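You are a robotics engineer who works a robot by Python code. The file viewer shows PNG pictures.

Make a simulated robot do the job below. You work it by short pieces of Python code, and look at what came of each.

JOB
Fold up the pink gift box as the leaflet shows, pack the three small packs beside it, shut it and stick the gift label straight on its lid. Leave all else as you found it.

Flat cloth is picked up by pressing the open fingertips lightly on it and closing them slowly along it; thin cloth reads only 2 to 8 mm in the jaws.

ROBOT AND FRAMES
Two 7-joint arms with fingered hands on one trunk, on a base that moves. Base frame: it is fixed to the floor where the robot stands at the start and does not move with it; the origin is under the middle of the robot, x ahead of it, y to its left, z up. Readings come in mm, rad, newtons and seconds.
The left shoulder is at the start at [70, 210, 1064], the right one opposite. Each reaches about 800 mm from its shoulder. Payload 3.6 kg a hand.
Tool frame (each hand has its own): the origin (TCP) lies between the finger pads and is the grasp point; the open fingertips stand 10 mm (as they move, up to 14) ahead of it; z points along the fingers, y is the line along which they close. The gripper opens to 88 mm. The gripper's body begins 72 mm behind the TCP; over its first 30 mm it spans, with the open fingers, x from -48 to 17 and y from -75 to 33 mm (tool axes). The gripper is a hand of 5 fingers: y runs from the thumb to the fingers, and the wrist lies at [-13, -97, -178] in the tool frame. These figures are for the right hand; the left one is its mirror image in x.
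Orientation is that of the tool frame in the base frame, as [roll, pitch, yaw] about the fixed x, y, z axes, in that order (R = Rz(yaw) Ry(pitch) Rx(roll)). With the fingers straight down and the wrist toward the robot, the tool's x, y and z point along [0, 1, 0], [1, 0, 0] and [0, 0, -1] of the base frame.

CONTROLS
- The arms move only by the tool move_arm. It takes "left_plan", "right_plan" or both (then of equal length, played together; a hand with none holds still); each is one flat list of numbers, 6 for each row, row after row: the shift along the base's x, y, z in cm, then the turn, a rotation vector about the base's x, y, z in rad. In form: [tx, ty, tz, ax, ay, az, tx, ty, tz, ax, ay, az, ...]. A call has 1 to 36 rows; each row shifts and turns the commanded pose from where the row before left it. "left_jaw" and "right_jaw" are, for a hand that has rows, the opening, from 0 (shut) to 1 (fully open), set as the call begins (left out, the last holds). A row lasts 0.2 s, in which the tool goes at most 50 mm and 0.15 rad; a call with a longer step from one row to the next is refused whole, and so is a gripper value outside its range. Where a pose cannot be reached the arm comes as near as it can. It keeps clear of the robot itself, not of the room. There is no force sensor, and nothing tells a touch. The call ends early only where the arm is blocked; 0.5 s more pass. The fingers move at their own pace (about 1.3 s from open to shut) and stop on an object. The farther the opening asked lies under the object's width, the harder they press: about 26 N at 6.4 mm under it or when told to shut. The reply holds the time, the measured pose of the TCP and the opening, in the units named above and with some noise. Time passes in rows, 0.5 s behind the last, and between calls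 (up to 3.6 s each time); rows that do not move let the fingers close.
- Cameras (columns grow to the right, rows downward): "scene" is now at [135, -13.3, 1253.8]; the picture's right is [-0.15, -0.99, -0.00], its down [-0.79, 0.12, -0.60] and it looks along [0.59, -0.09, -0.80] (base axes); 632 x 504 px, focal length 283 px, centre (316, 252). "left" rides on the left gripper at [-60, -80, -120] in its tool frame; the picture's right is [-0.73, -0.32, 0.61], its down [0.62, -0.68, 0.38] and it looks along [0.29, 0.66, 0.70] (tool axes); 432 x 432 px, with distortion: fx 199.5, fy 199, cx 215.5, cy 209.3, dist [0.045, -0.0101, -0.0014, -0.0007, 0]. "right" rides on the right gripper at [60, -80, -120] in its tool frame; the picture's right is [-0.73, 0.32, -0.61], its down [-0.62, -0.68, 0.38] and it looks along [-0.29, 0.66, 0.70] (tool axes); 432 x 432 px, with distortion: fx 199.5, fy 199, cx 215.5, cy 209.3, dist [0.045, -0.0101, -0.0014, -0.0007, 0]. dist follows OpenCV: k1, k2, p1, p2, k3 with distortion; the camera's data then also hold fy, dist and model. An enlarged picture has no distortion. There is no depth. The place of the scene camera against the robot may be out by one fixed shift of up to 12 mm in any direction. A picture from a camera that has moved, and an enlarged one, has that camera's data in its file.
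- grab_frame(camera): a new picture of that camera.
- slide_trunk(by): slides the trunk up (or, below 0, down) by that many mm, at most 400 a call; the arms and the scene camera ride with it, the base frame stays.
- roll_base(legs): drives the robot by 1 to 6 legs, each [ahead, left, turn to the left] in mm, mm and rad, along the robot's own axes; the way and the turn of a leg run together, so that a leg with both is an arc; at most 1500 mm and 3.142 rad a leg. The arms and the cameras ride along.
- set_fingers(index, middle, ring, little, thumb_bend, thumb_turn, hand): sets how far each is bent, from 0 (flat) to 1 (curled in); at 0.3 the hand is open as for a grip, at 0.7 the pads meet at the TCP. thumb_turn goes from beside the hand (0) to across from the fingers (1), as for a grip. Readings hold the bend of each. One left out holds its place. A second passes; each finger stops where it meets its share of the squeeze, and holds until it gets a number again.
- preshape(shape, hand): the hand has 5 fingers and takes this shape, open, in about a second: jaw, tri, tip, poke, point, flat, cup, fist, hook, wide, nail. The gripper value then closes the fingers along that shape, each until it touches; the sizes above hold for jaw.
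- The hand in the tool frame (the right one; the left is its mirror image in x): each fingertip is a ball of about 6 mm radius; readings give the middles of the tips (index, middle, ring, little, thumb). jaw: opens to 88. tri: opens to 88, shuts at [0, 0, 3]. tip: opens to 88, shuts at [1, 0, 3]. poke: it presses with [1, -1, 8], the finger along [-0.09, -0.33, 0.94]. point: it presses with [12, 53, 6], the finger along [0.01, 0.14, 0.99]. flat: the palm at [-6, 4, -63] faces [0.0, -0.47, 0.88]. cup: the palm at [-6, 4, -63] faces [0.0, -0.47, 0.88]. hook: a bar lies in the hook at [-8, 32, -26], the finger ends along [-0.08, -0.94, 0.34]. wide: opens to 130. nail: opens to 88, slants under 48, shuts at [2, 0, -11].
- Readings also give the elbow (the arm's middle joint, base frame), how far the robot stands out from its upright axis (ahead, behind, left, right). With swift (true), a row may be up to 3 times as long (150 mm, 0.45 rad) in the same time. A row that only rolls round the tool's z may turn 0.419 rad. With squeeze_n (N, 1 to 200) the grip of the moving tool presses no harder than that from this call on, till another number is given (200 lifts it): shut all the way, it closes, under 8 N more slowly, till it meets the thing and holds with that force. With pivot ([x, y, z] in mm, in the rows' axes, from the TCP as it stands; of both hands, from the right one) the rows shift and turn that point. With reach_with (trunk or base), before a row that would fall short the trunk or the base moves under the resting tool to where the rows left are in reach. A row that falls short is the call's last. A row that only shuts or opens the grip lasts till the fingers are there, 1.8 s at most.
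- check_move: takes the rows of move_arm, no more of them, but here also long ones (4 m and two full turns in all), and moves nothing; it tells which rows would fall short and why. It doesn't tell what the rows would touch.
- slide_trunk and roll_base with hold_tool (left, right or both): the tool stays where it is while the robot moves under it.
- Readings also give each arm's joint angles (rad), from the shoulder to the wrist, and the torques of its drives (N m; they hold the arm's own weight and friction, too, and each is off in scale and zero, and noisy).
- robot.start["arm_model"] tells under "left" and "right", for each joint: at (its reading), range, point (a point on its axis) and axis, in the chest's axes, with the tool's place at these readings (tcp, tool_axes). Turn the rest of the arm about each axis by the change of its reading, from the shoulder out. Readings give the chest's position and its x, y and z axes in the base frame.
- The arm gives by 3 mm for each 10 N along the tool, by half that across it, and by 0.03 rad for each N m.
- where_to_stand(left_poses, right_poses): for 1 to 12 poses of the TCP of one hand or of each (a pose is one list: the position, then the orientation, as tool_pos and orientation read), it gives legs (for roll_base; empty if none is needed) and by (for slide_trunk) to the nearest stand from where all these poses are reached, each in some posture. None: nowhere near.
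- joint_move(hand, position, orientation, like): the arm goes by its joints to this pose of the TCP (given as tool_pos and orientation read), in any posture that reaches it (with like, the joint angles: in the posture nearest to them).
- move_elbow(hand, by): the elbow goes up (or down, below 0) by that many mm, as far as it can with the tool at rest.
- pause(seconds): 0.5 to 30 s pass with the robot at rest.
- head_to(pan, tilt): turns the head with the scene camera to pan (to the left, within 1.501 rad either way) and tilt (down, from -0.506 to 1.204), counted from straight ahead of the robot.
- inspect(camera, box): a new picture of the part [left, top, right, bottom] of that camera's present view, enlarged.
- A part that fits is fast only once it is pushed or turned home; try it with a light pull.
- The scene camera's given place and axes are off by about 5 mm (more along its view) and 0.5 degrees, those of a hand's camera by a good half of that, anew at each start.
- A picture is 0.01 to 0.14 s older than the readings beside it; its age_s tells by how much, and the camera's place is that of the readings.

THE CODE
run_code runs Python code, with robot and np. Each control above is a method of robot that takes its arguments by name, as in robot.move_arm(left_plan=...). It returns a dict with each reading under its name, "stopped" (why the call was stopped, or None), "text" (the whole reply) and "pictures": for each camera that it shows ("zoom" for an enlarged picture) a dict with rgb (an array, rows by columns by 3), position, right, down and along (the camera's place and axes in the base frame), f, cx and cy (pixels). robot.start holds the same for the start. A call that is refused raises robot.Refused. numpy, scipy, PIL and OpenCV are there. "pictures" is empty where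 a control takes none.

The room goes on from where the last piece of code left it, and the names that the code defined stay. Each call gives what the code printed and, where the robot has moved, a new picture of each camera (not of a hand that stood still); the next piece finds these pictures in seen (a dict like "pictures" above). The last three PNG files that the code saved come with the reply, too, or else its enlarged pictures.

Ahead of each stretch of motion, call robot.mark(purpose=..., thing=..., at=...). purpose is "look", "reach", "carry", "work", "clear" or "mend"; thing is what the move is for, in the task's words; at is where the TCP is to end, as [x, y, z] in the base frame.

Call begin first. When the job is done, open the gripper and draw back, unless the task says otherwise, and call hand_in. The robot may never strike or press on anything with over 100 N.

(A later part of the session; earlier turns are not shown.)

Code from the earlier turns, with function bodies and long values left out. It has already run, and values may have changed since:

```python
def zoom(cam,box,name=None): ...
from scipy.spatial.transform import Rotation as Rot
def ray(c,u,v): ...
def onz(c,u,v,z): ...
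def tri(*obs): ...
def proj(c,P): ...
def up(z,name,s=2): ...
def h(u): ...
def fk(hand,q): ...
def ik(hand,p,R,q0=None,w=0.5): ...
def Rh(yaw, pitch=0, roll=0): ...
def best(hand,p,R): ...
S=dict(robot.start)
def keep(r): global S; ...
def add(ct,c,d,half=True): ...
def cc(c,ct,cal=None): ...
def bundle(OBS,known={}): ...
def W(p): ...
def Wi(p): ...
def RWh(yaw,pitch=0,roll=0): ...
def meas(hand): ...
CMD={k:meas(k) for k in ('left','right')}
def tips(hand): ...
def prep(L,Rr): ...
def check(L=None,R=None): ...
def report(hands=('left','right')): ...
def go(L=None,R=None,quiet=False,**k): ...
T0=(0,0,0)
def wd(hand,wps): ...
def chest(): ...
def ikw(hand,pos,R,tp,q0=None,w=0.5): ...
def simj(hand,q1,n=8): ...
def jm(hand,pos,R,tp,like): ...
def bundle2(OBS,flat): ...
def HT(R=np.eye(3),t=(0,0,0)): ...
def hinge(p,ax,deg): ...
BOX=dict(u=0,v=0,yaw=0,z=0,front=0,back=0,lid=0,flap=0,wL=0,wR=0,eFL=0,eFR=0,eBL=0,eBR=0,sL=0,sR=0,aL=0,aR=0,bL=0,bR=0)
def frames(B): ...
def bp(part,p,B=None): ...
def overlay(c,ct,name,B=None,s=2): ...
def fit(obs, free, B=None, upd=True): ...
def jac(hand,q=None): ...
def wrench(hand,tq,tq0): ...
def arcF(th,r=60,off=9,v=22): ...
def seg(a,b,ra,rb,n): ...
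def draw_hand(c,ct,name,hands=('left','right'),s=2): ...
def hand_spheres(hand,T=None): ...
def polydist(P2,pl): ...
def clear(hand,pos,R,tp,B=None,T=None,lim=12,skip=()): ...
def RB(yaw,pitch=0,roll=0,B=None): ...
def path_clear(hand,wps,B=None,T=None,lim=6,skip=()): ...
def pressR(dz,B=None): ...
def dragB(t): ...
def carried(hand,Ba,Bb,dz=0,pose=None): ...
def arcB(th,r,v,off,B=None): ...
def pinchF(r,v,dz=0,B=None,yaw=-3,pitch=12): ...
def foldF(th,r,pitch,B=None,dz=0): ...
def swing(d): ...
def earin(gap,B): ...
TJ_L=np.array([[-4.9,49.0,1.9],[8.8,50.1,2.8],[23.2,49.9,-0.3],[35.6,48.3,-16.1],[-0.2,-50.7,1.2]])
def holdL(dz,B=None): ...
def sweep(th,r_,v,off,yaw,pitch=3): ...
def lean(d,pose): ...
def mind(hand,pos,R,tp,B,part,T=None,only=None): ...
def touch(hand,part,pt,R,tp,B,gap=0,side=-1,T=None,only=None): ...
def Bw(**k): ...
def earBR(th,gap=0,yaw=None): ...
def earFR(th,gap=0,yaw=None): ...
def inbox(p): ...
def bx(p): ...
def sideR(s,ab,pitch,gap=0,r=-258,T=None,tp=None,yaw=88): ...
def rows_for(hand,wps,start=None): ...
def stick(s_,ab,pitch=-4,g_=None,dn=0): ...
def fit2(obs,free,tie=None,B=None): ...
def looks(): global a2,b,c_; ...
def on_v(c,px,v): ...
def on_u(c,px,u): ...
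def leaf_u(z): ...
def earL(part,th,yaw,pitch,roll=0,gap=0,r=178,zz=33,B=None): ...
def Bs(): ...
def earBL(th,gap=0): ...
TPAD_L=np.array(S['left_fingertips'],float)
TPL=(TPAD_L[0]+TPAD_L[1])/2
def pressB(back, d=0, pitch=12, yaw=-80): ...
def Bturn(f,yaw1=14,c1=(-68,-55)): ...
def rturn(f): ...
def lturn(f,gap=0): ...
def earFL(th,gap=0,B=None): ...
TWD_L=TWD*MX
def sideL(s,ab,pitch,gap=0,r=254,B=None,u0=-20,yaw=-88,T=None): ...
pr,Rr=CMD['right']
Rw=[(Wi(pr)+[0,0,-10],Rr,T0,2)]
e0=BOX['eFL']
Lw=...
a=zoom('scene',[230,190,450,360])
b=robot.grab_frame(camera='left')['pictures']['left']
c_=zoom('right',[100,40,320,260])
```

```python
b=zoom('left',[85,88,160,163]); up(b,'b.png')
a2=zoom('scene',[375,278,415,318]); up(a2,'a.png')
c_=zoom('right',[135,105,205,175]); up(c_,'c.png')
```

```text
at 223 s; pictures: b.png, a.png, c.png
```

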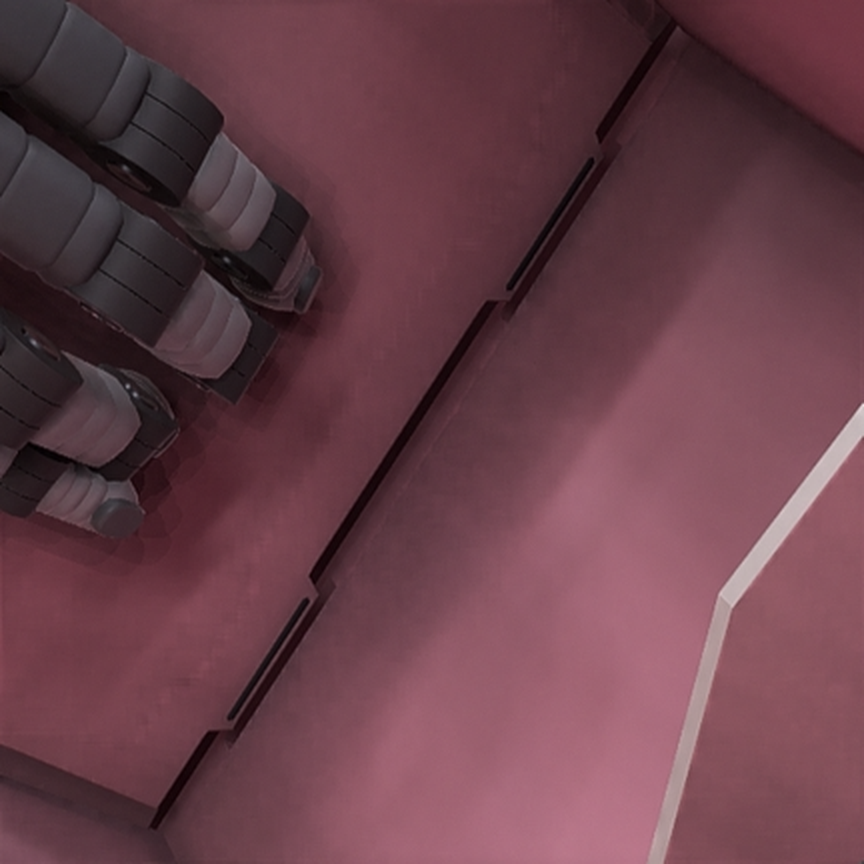

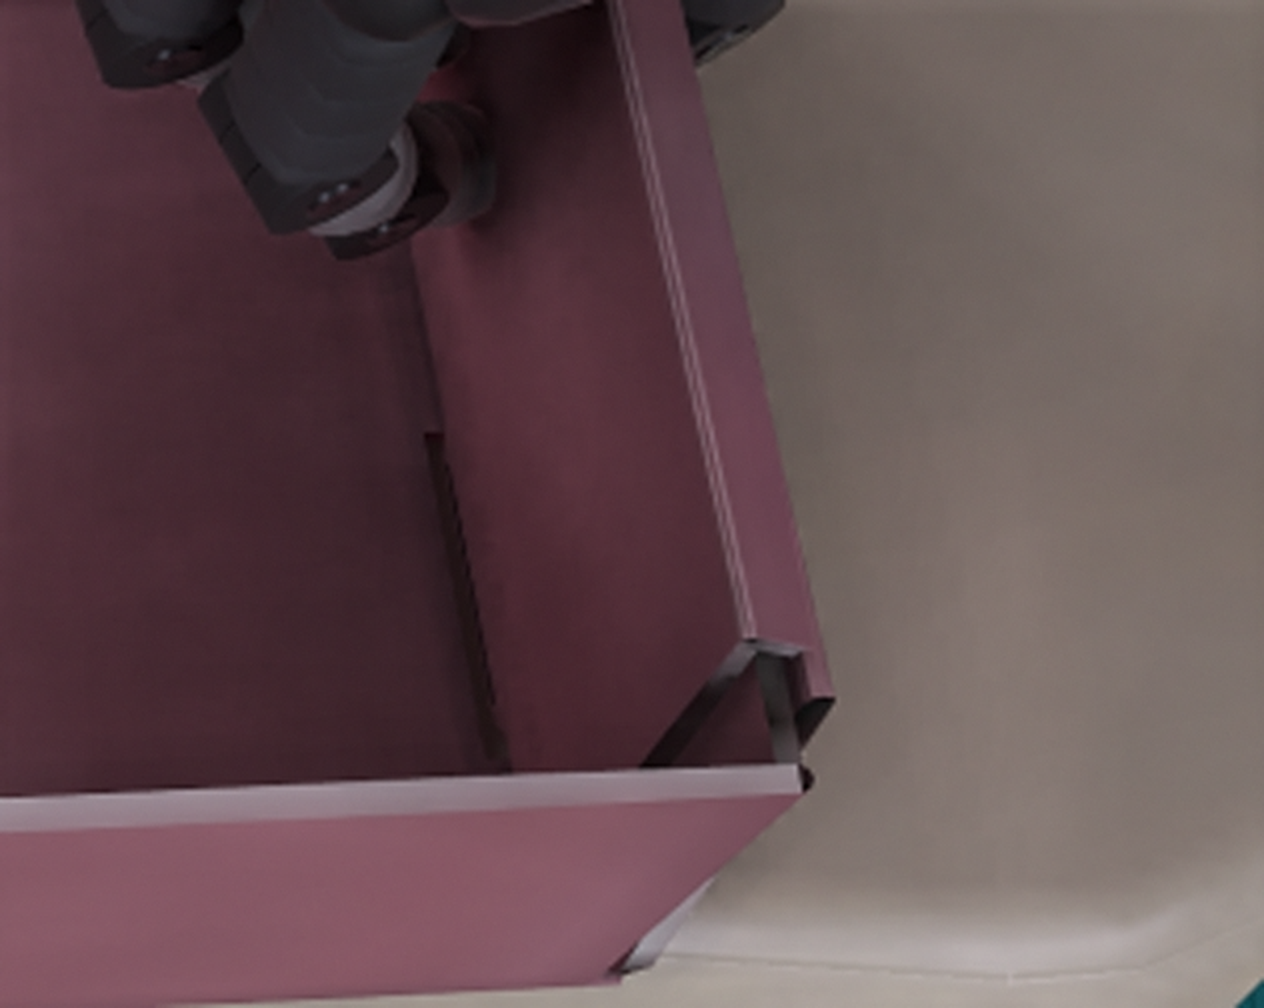

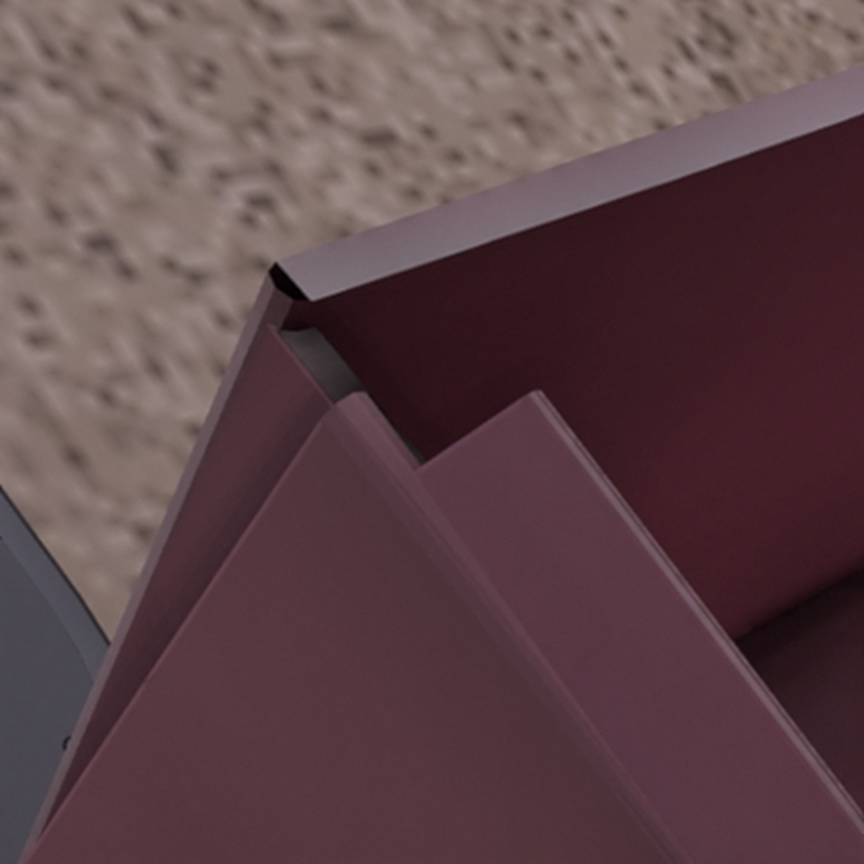

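```python
BOX.update(eFL=89,eBL=75,front=85.5)
def pinchE(front,dz=0,part='eFL',B=None):
    B=dict(B or BOX); B['front']=front
    return (bp(part,(-81-40,120.5+46,-1.2),B)+[0,0,dz],RB(-90,0,0,B),(0,0,2))
robot.mark(purpose='reach',thing='front left ear of the gift box',at=W(pinchE(85.5)[0]).tolist())
r=keep(robot.preshape(shape='wide',hand='left'))
p_=pinchE(85.5); print(inbox(p_[0]))
Lw=[(p_[0]+bx((8,75,42))-bx((0,0,0)),RB(-95,-5),p_[2],2),(p_[0]+bx((0,15,50))-bx((0,0,0)),p_[1],p_[2],2),(p_[0]+[0,0,30],p_[1],p_[2],1),(*p_,2)]
Tn_=TJ_L.copy(); Tn_[:,1]*=0.6
path_clear('left',Lw,T=Tn_,lim=6); path_clear('left',Lw[:2],T=TWD_L,lim=6)
```

```text
[-38.3 122.5  43.5]
at 224 s; pictures: scene, left
```

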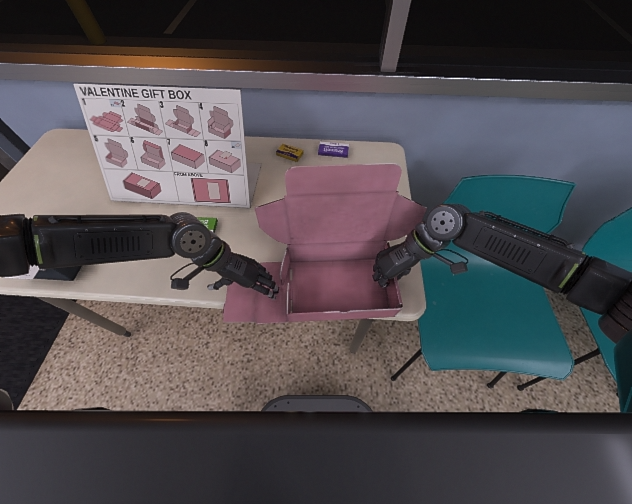

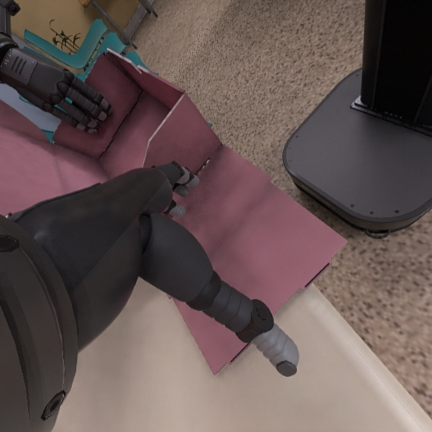

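```python
go(Lw,None,left_jaw=0.3,quiet=True)
go([(*p_,1)],None,left_jaw=0.0); tqL0=list(S['left_joint torques']); print(S['left_fingertips'])
pr,Rr=CMD['right']
robot.mark(purpose='work',thing='set the front wall upright and seat the right tabs',at=W(pinchE(91,-6)[0]).tolist())
go([(*pinchE(91,-6),3)],[(Wi(pr),Rr,T0,2),(Wi(pr)+[0,0,-5],Rr,T0,2)])
print(wrench('left',S['left_joint torques'],tqL0))
a=zoom('scene',[230,190,450,360]); overlay(a,'scene','a.png')
b=robot.grab_frame(camera='left')['pictures']['left']; up(b,'b.png')
c_=zoom('right',[135,105,205,175]); up(c_,'c.png')
```

```text
left tcp [-94.8  67.9 808.9] err [-3.3  2.1  0.4] rot [-0.1 -0.2  0.2] w 0.2 elbow [-169.9  406.6 1127.8]
   tips [[-98.9, 64.7, 807.2], [-85.4, 66.6, 806.1], [-70.0, 67.6, 807.6], [-59.0, 70.0, 819.5], [-94.6, 74.7, 806.3]]
   q [1.274, 0.773, -1.979, 1.965, 1.304, -0.478, -0.321] tq [11.2, 1.43, 3.91, 2.4, 0.34, 0.96, 0.12] bend [0.71, 0.71, 0.71, 0.72, 0.69, 1.0]
[[-4.3, 2.9, 1.7], [9.3, 1.8, 2.8], [24.7, 1.7, 1.4], [35.9, -0.1, -10.5], [0.5, -6.8, 2.6]]
left tcp [-86.8  66.8 802.5] err [0.7 0.9 4.3] rot [-0.3 -0.1  0.2] w 0.2 elbow [-167.2  405.  1124.2]
   tips [[-92.0, 64.5, 800.5], [-76.4, 64.2, 799.5], [-62.1, 66.5, 801.2], [-51.4, 68.5, 812.5], [-86.7, 73.7, 799.9]]
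   q [1.264, 0.756, -1.981, 1.922, 1.346, -0.463, -0.368] tq [7.59, 0.63, 1.04, 1.76, 0.32, 0.07, 0.05] bend [0.71, 0.71, 0.71, 0.72, 0.69, 1.0]
right tcp [ -47.  -167.7  793.9] err [ 0.4  1.  11.3] rot [ 0.1 -0.7 -0. ] w 4.7 elbow [-227.  -423.9 1060.7]
   tips [[-53.1, -164.8, 794.4], [-39.0, -163.3, 796.8], [-24.1, -163.0, 800.5], [-14.4, -147.9, 801.5], [-41.0, -179.4, 791.6]]
   q [0.805, 0.864, -1.262, 1.646, 1.653, -1.103, -1.332] tq [-0.5, 2.77, -2.13, -2.05, -1.39, 0.35, -0.23] bend [0.72, 0.73, 0.74, 0.67, 0.69, 1.0]
[ 1.   2.   9.2 -0.2 -0.2  0.2]
at 229 s; pictures: scene, left, a.png, b.png, c.png
```

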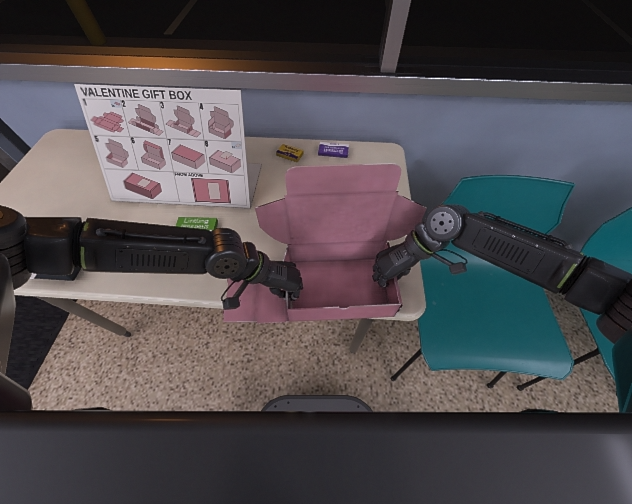

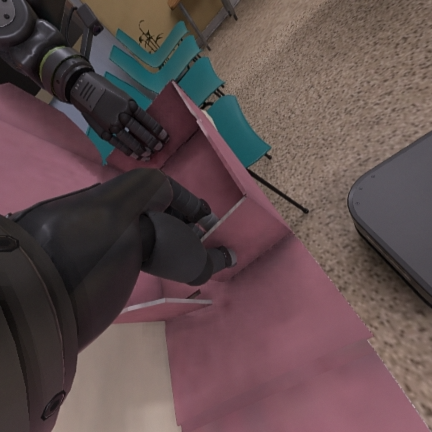

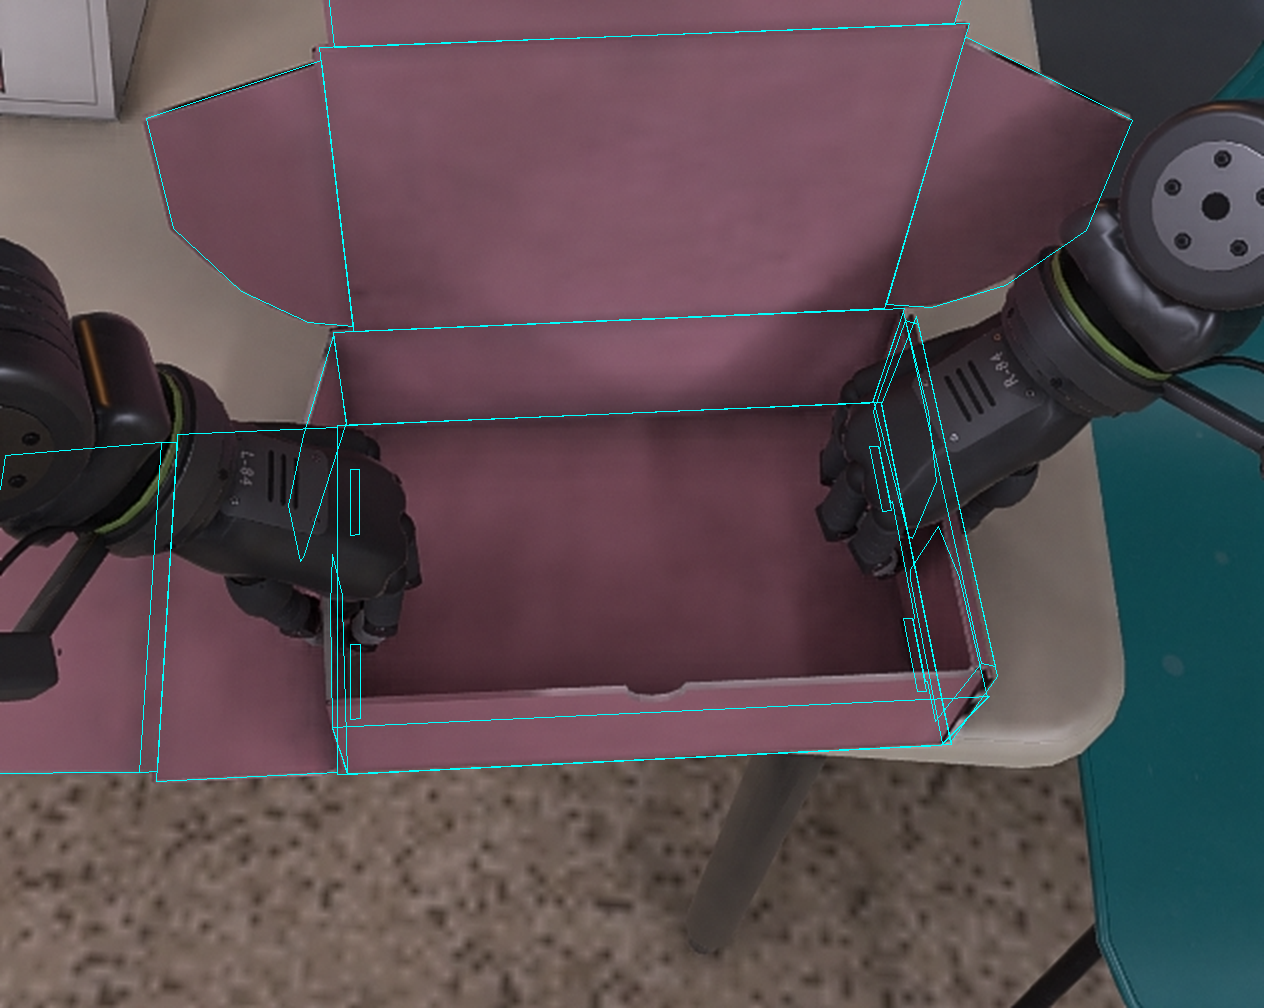

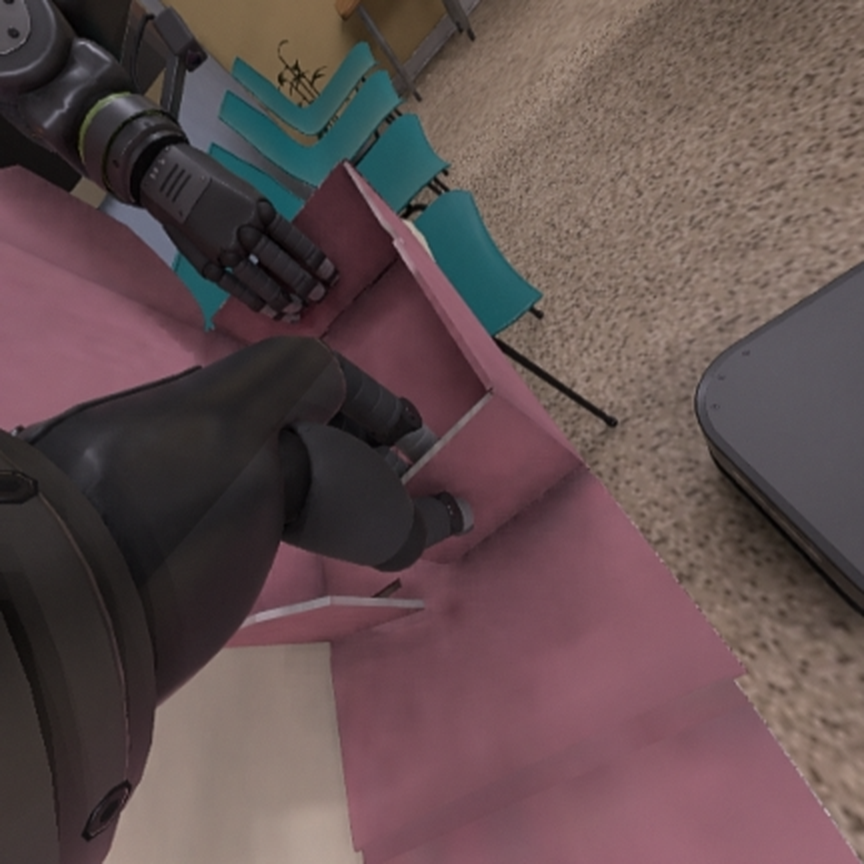

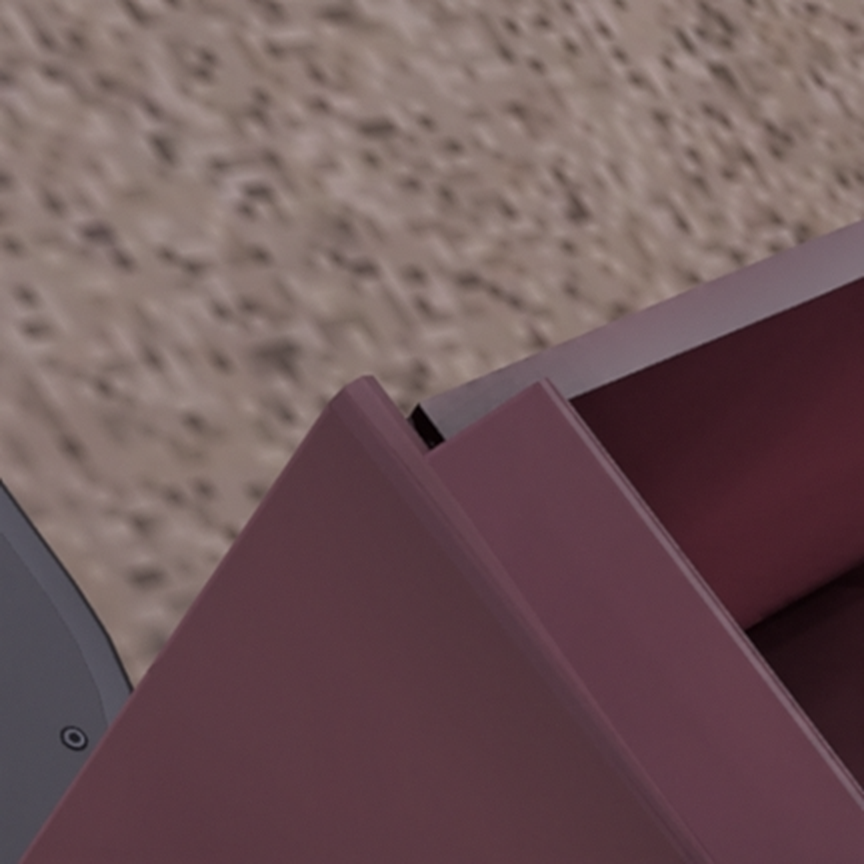

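```python
BOX.update(front=93)
def pinchB(back,ear,dz=0,yaw=-95):
    B=Bw(back=back,eBL=ear)
    return (bp('eBL',(81+36,120.5+57,-1.2),B)+[0,0,dz],RB(yaw,0,11),(0,0,2))
p_=pinchB(87,76); print(inbox(p_[0]),inbox(pinchB(94,88)[0]))
pl,Rl=CMD['left']
Lw=[(bx((-34,124,42)),RB(-90,0),(0,0,2),3),(bx((-8,131,42)),RB(-93,0,6),(0,0,2),2),(*p_,2)]
Tn_=TJ_L.copy(); Tn_[:,1]*=0.7
path_clear('left',Lw,T=Tn_,lim=8); print(np.round(ikw('left',*p_)[1:3],2))
robot.mark(purpose='reach',thing='back left ear of the gift box',at=W(p_[0]).tolist())
go(Lw,None,left_jaw=0.42,quiet=True)
go([(*p_,1)],None,left_jaw=0.0); tqL0=list(S['left_joint torques']); print(S['left_fingertips'])
robot.mark(purpose='work',thing='set the back wall upright and seat the right tabs',at=W(pinchB(94,87,-5)[0]).tolist())
go([(*pinchB(94,87,-5,-91),4)],None)
print(wrench('left',S['left_joint torques'],tqL0))
a=zoom('scene',[230,190,450,360]); overlay(a,'scene','a.png')
b=robot.grab_frame(camera='left')['pictures']['left']; up(b,'b.png')
c_=zoom('right',[135,105,205,175]); up(c_,'c.png')
```

```text
[ 27.9 135.5  38.8] [ 21.7 123.7  31.9]
[0.  0.7]
left tcp [-27.6  80.3 806.3] err [-1.2 -1.9  2.5] rot [ 0.  -0.  -0.1] w 0.8 elbow [-162.4  399.8 1131.1]
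   tips [[-31.9, 78.3, 803.1], [-20.7, 77.1, 805.7], [-4.8, 73.2, 810.1], [5.6, 71.6, 823.0], [-26.8, 87.1, 804.6]]
   q [1.293, 0.745, -1.967, 1.805, 1.445, -0.415, -0.67] tq [11.79, 3.2, 3.04, 0.3, 0.28, -0.08, 0.12] bend [0.71, 0.71, 0.7, 0.7, 0.67, 1.0]
[[-4.8, 2.2, 2.3], [6.8, 3.0, 1.9], [23.3, 6.3, 0.7], [36.0, 7.5, -10.0], [0.2, -6.8, 1.8]]
left tcp [-32.5  70.  796.6] err [-0.5 -1.1  4.7] rot [-0.3 -0.4  0. ] w 0.9 elbow [-164.8  398.7 1118.6]
   tips [[-36.8, 68.6, 792.8], [-24.3, 68.0, 796.2], [-9.6, 67.3, 801.0], [0.3, 65.8, 814.0], [-32.4, 77.7, 795.4]]
   q [1.237, 0.733, -1.934, 1.826, 1.194, -0.417, -0.398] tq [6.23, 3.73, -0.79, 0.25, 0.29, -1.06, 0.19] bend [0.71, 0.71, 0.71, 0.71, 0.67, 1.0]
[ 4.   0.4 10.2  0.   0.6 -0.4]
at 236 s; pictures: scene, left, a.png, b.png, c.png
```

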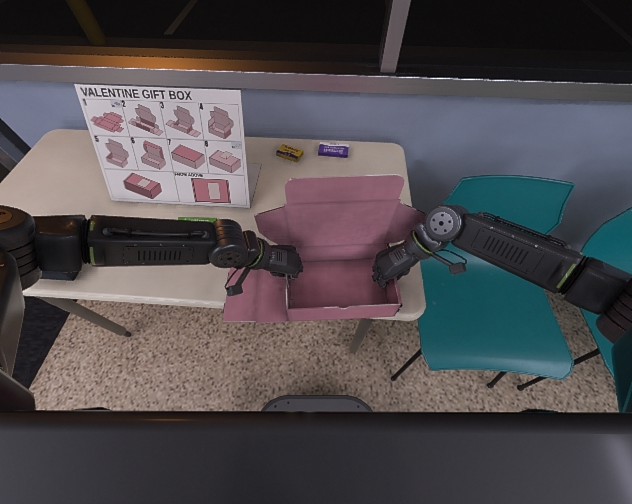

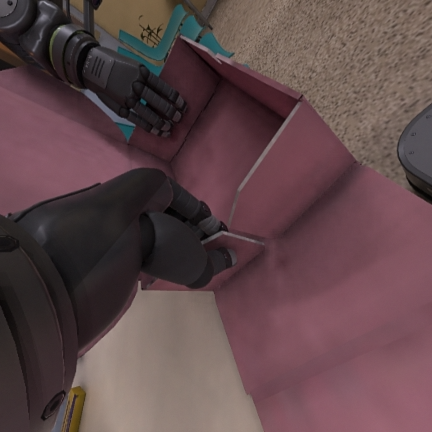

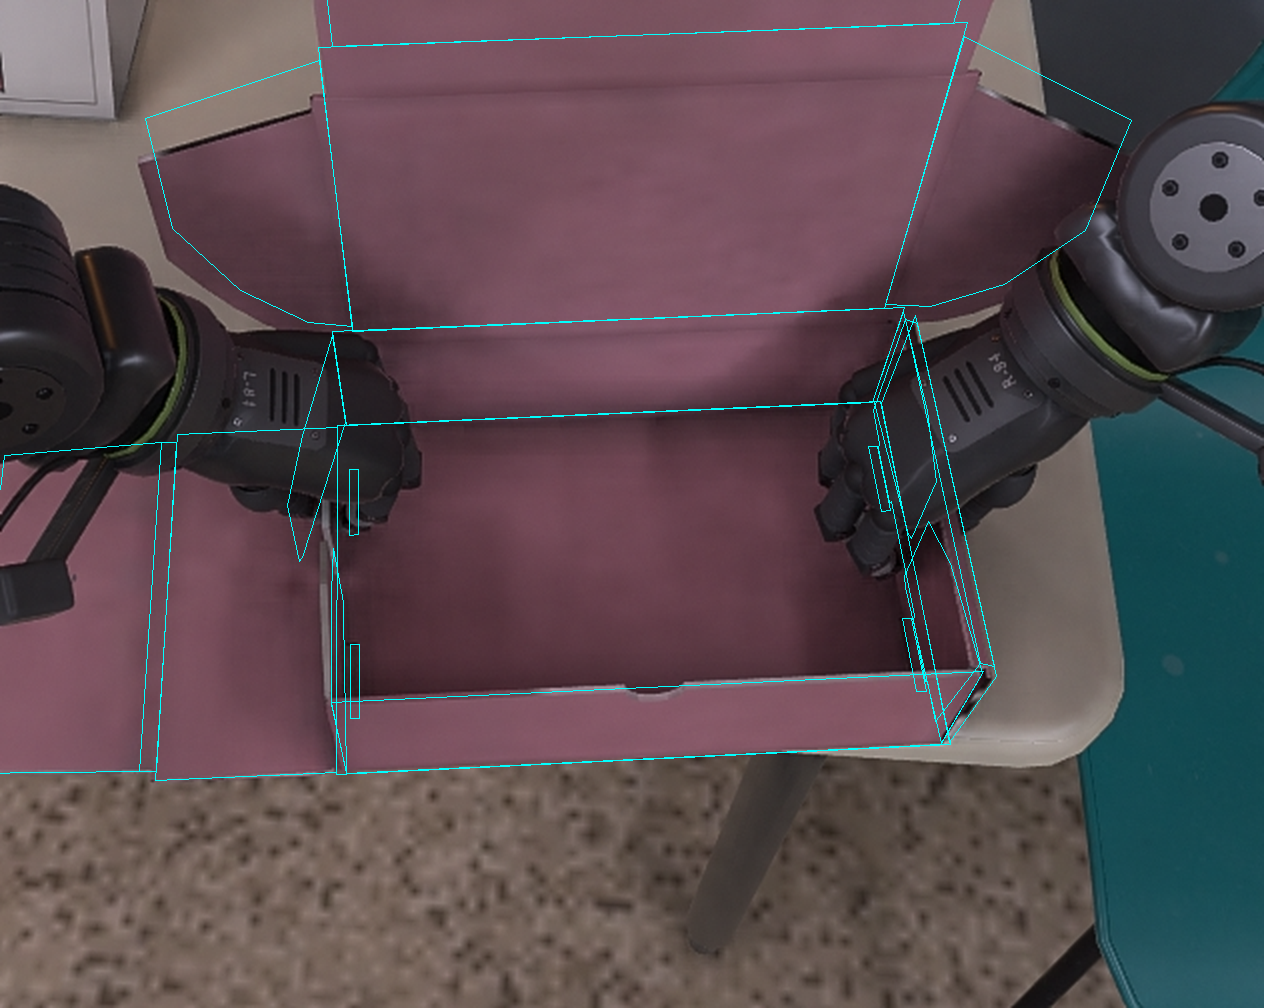

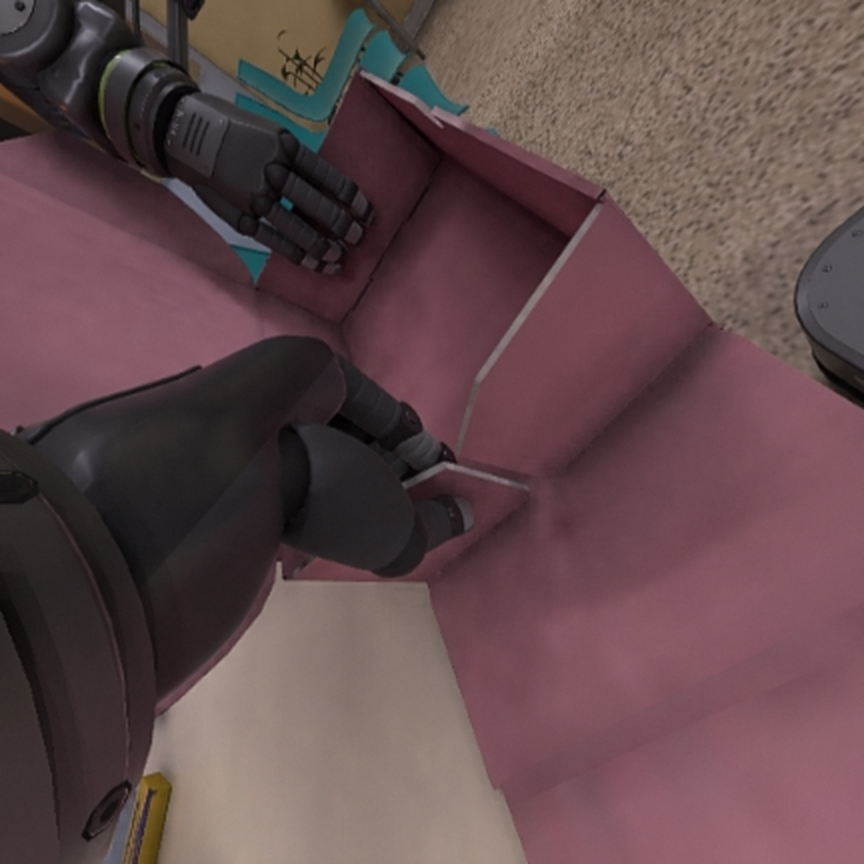

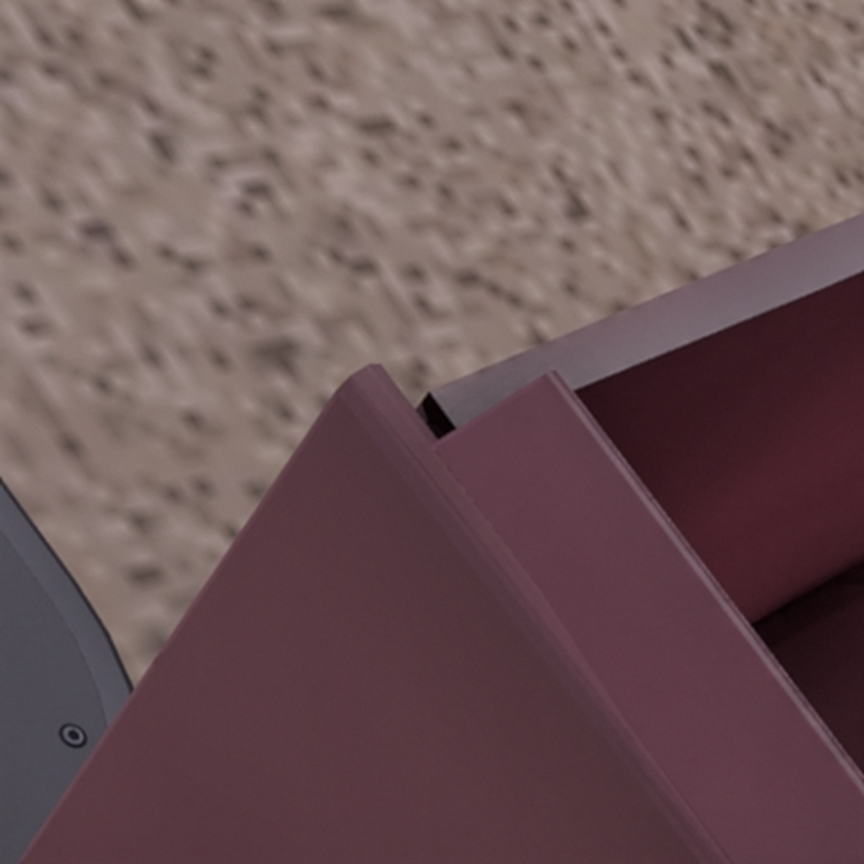

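```python
BOX.update(back=93,eBL=87)
robot.mark(purpose='work',thing='seat the right tabs in their slots',at=S['right_tool_pos'])
r=keep(robot.set_fingers(index=0.6,middle=0.6,ring=0.62,little=0.6,hand='right'))
report(('right',)); print(S['right_fingertips'],[inbox(t).round(1) for t in tips('right')])
b=zoom('left',[150,75,245,170]); up(b,'b.png')
a2=zoom('scene',[375,278,415,318]); up(a2,'a.png')
c_=zoom('right',[125,85,245,205]); up(c_,'c.png')
```

```text
right tcp [ -47.2 -168.2  782.8] err [0.2 0.5 0.2] rot [ 0.2 -0.1 -0.2] w 18.5 elbow [-227.3 -422.5 1057.1]
   tips [[-57.5, -151.7, 782.2], [-43.1, -148.0, 781.0], [-24.9, -146.7, 781.8], [-17.6, -139.8, 792.1], [-41.2, -181.0, 779.3]]
   q [0.789, 0.855, -1.267, 1.621, 1.656, -1.091, -1.351] tq [9.76, 4.09, 5.61, 2.0, 0.3, 0.05, -0.11] bend [0.61, 0.6, 0.62, 0.61, 0.67, 1.0]
[[4.7, 18.9, -0.4], [-10.1, 18.1, 0.9], [-27.8, 13.7, 0.3], [-36.9, 17.4, -10.2], [-1.7, -13.8, 4.2]] [array([-16. , -96.4,  19.2]), array([ -1.5, -93.5,  18. ]), array([ 16.7, -93.1,  18.8]), array([ 24.4, -86.7,  29.1]), array([  -1.4, -126.6,   16.3])]
at 237 s; pictures: scene, right, b.png, a.png, c.png
```

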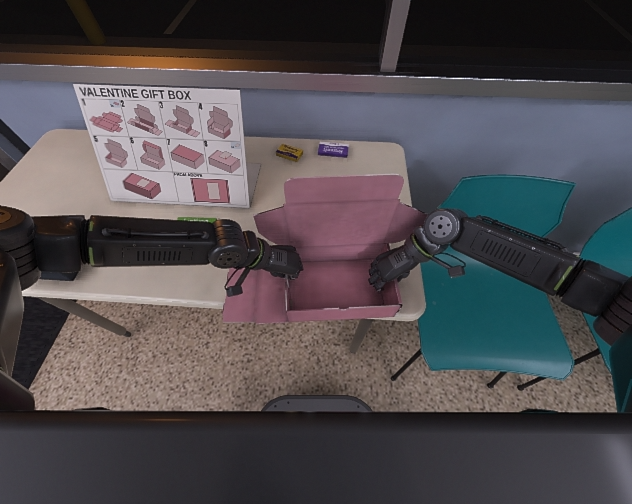

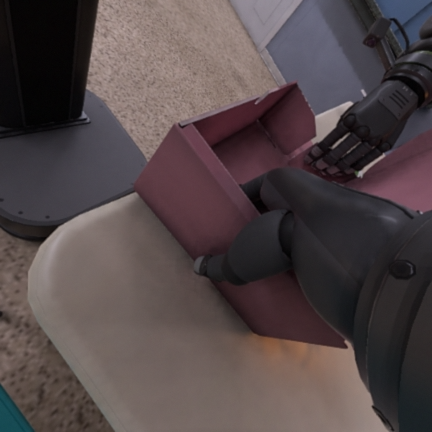

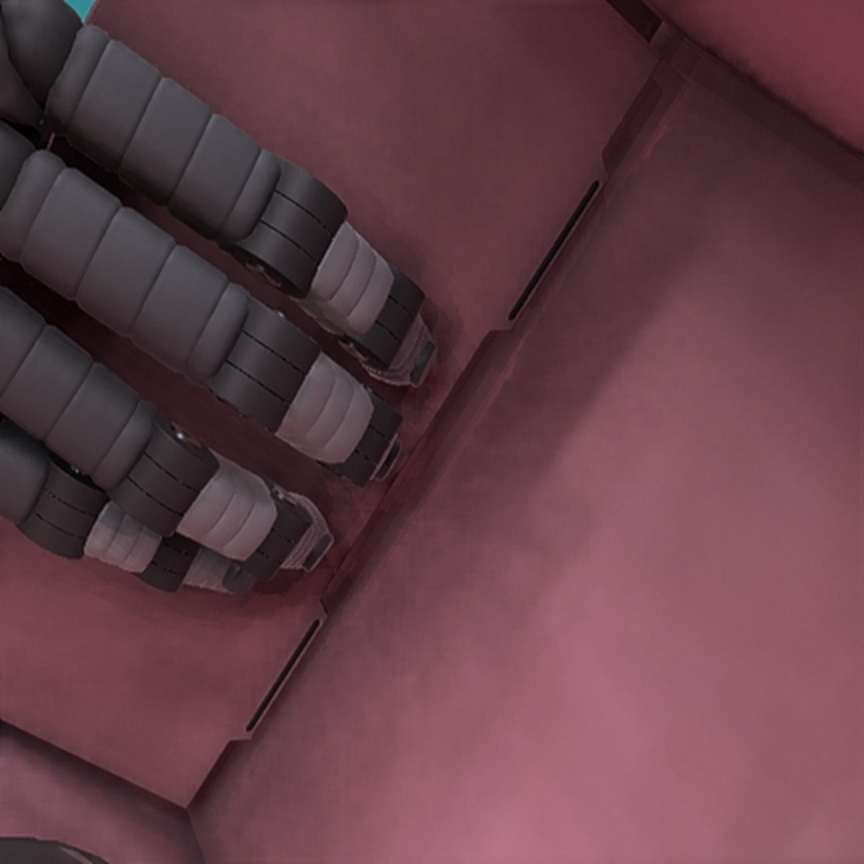

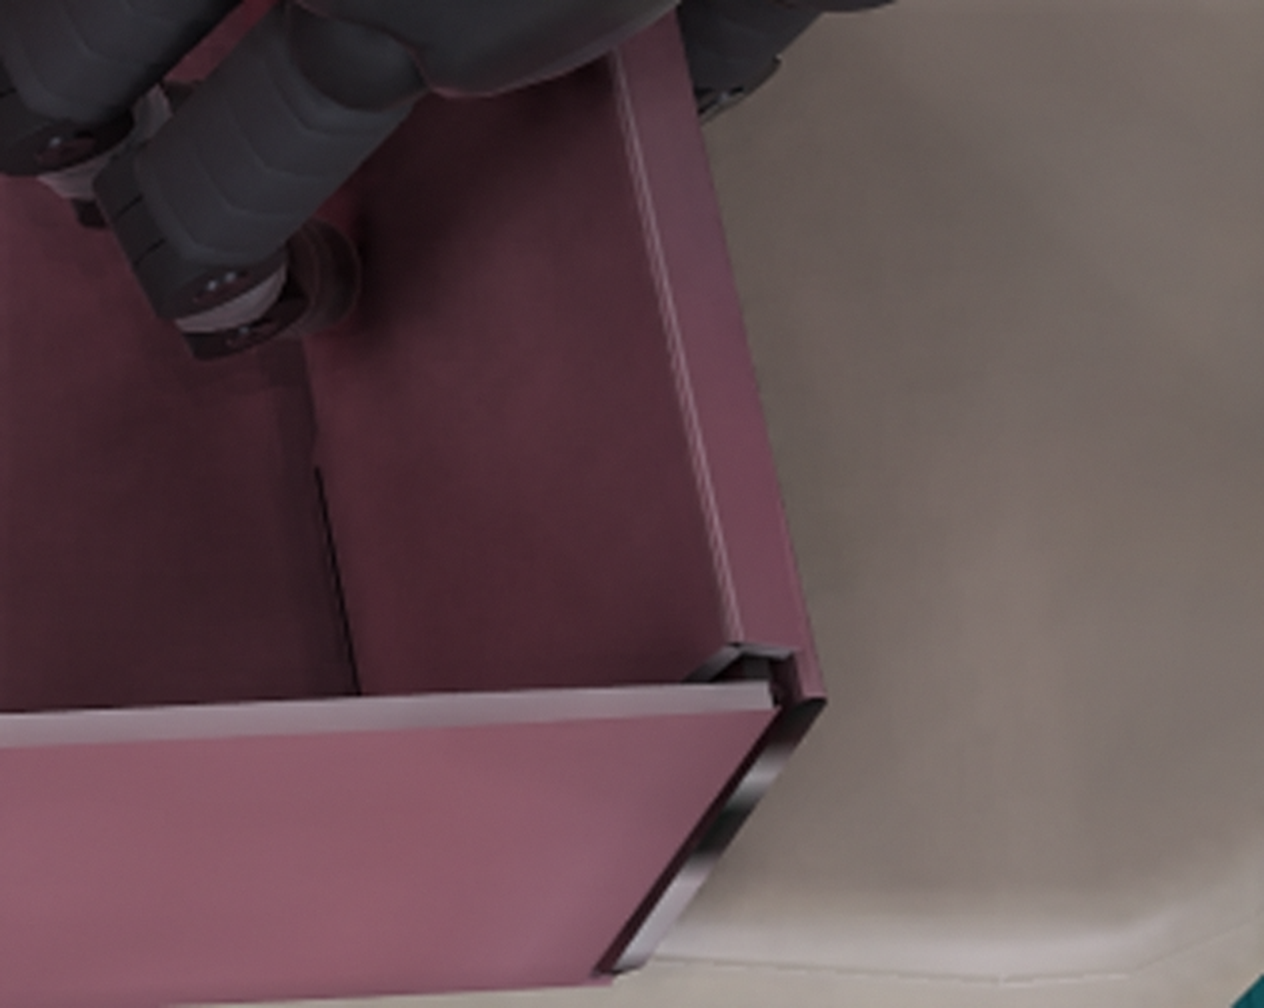

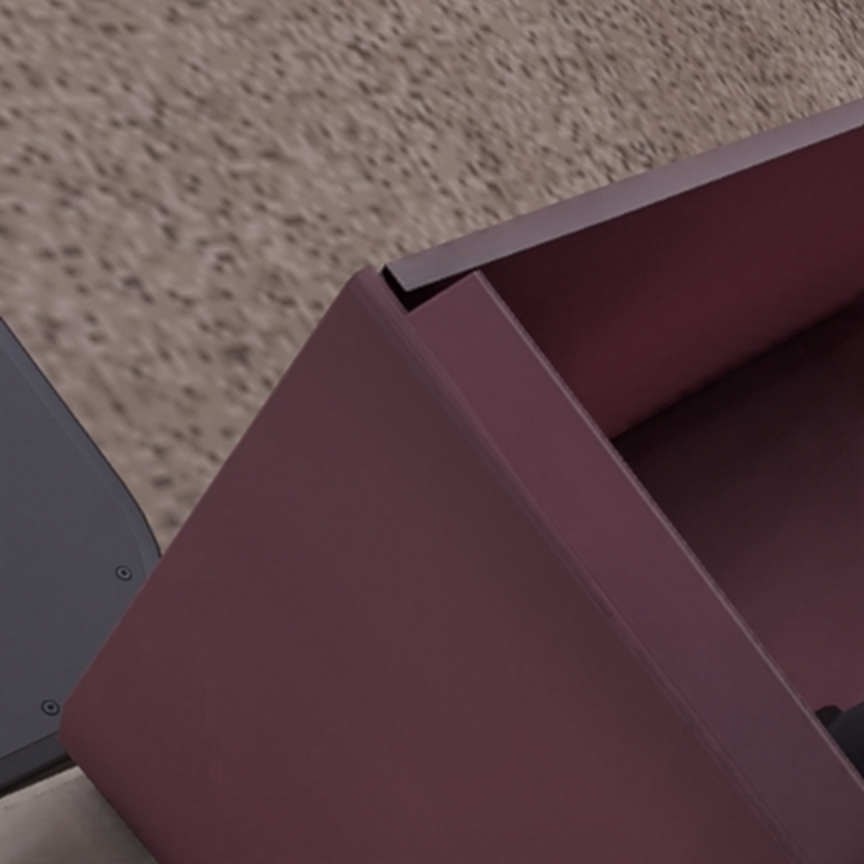

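```python
pr,Rr=CMD['right']; tqR0=list(S['right_joint torques'])
Rn=Rot.from_euler('z',-10,degrees=True).as_matrix()@Rr
robot.mark(purpose='work',thing='press the right rim down to seat its tabs',at=(pr+[0,0,-17]).tolist())
go(None,[(Wi(pr)+[0,-1.5,-4],Rn,T0,2),(Wi(pr)+[0,-1.5,-17],Rn,T0,3)])
print(wrench('right',S['right_joint torques'],tqR0),S['right_fingertips'],[inbox(t).round(1) for t in tips('right')])
b=zoom('left',[110,50,240,180]); up(b,'b.png')
a2=zoom('scene',[375,278,415,318]); up(a2,'a.png')
c_=zoom('right',[125,85,285,245]); up(c_,'c.png')
```

```text
right tcp [ -47.9 -168.4  770.3] err [-0.5  1.8  4.7] rot [ 0.7 -0.1 -0.4] w 18.2 elbow [-238.2 -424.9 1055.9]
   tips [[-55.1, -150.3, 769.9], [-40.3, -150.3, 768.3], [-20.4, -153.1, 771.2], [-12.4, -147.4, 779.8], [-45.3, -181.0, 766.5]]
   q [0.735, 0.878, -1.251, 1.639, 1.616, -0.97, -1.211] tq [5.92, 5.99, 2.4, -1.48, -1.25, -0.26, -0.29] bend [0.61, 0.62, 0.65, 0.62, 0.67, 1.0]
[-1.8  2.8 13.2  0.  -0.  -0. ] [[4.7, 18.9, -0.4], [-10.0, 17.0, 1.3], [-29.3, 11.4, -1.3], [-38.0, 15.6, -10.0], [-0.9, -12.7, 4.3]] [array([-13.6, -95.1,   6.9]), array([  1.2, -95.9,   5.3]), array([ 20.9, -99.8,   8.2]), array([ 29.2, -94.5,  16.8]), array([  -5.4, -126.3,    3.5])]
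at 239 s; pictures: scene, right, b.png, a.png, c.png
```

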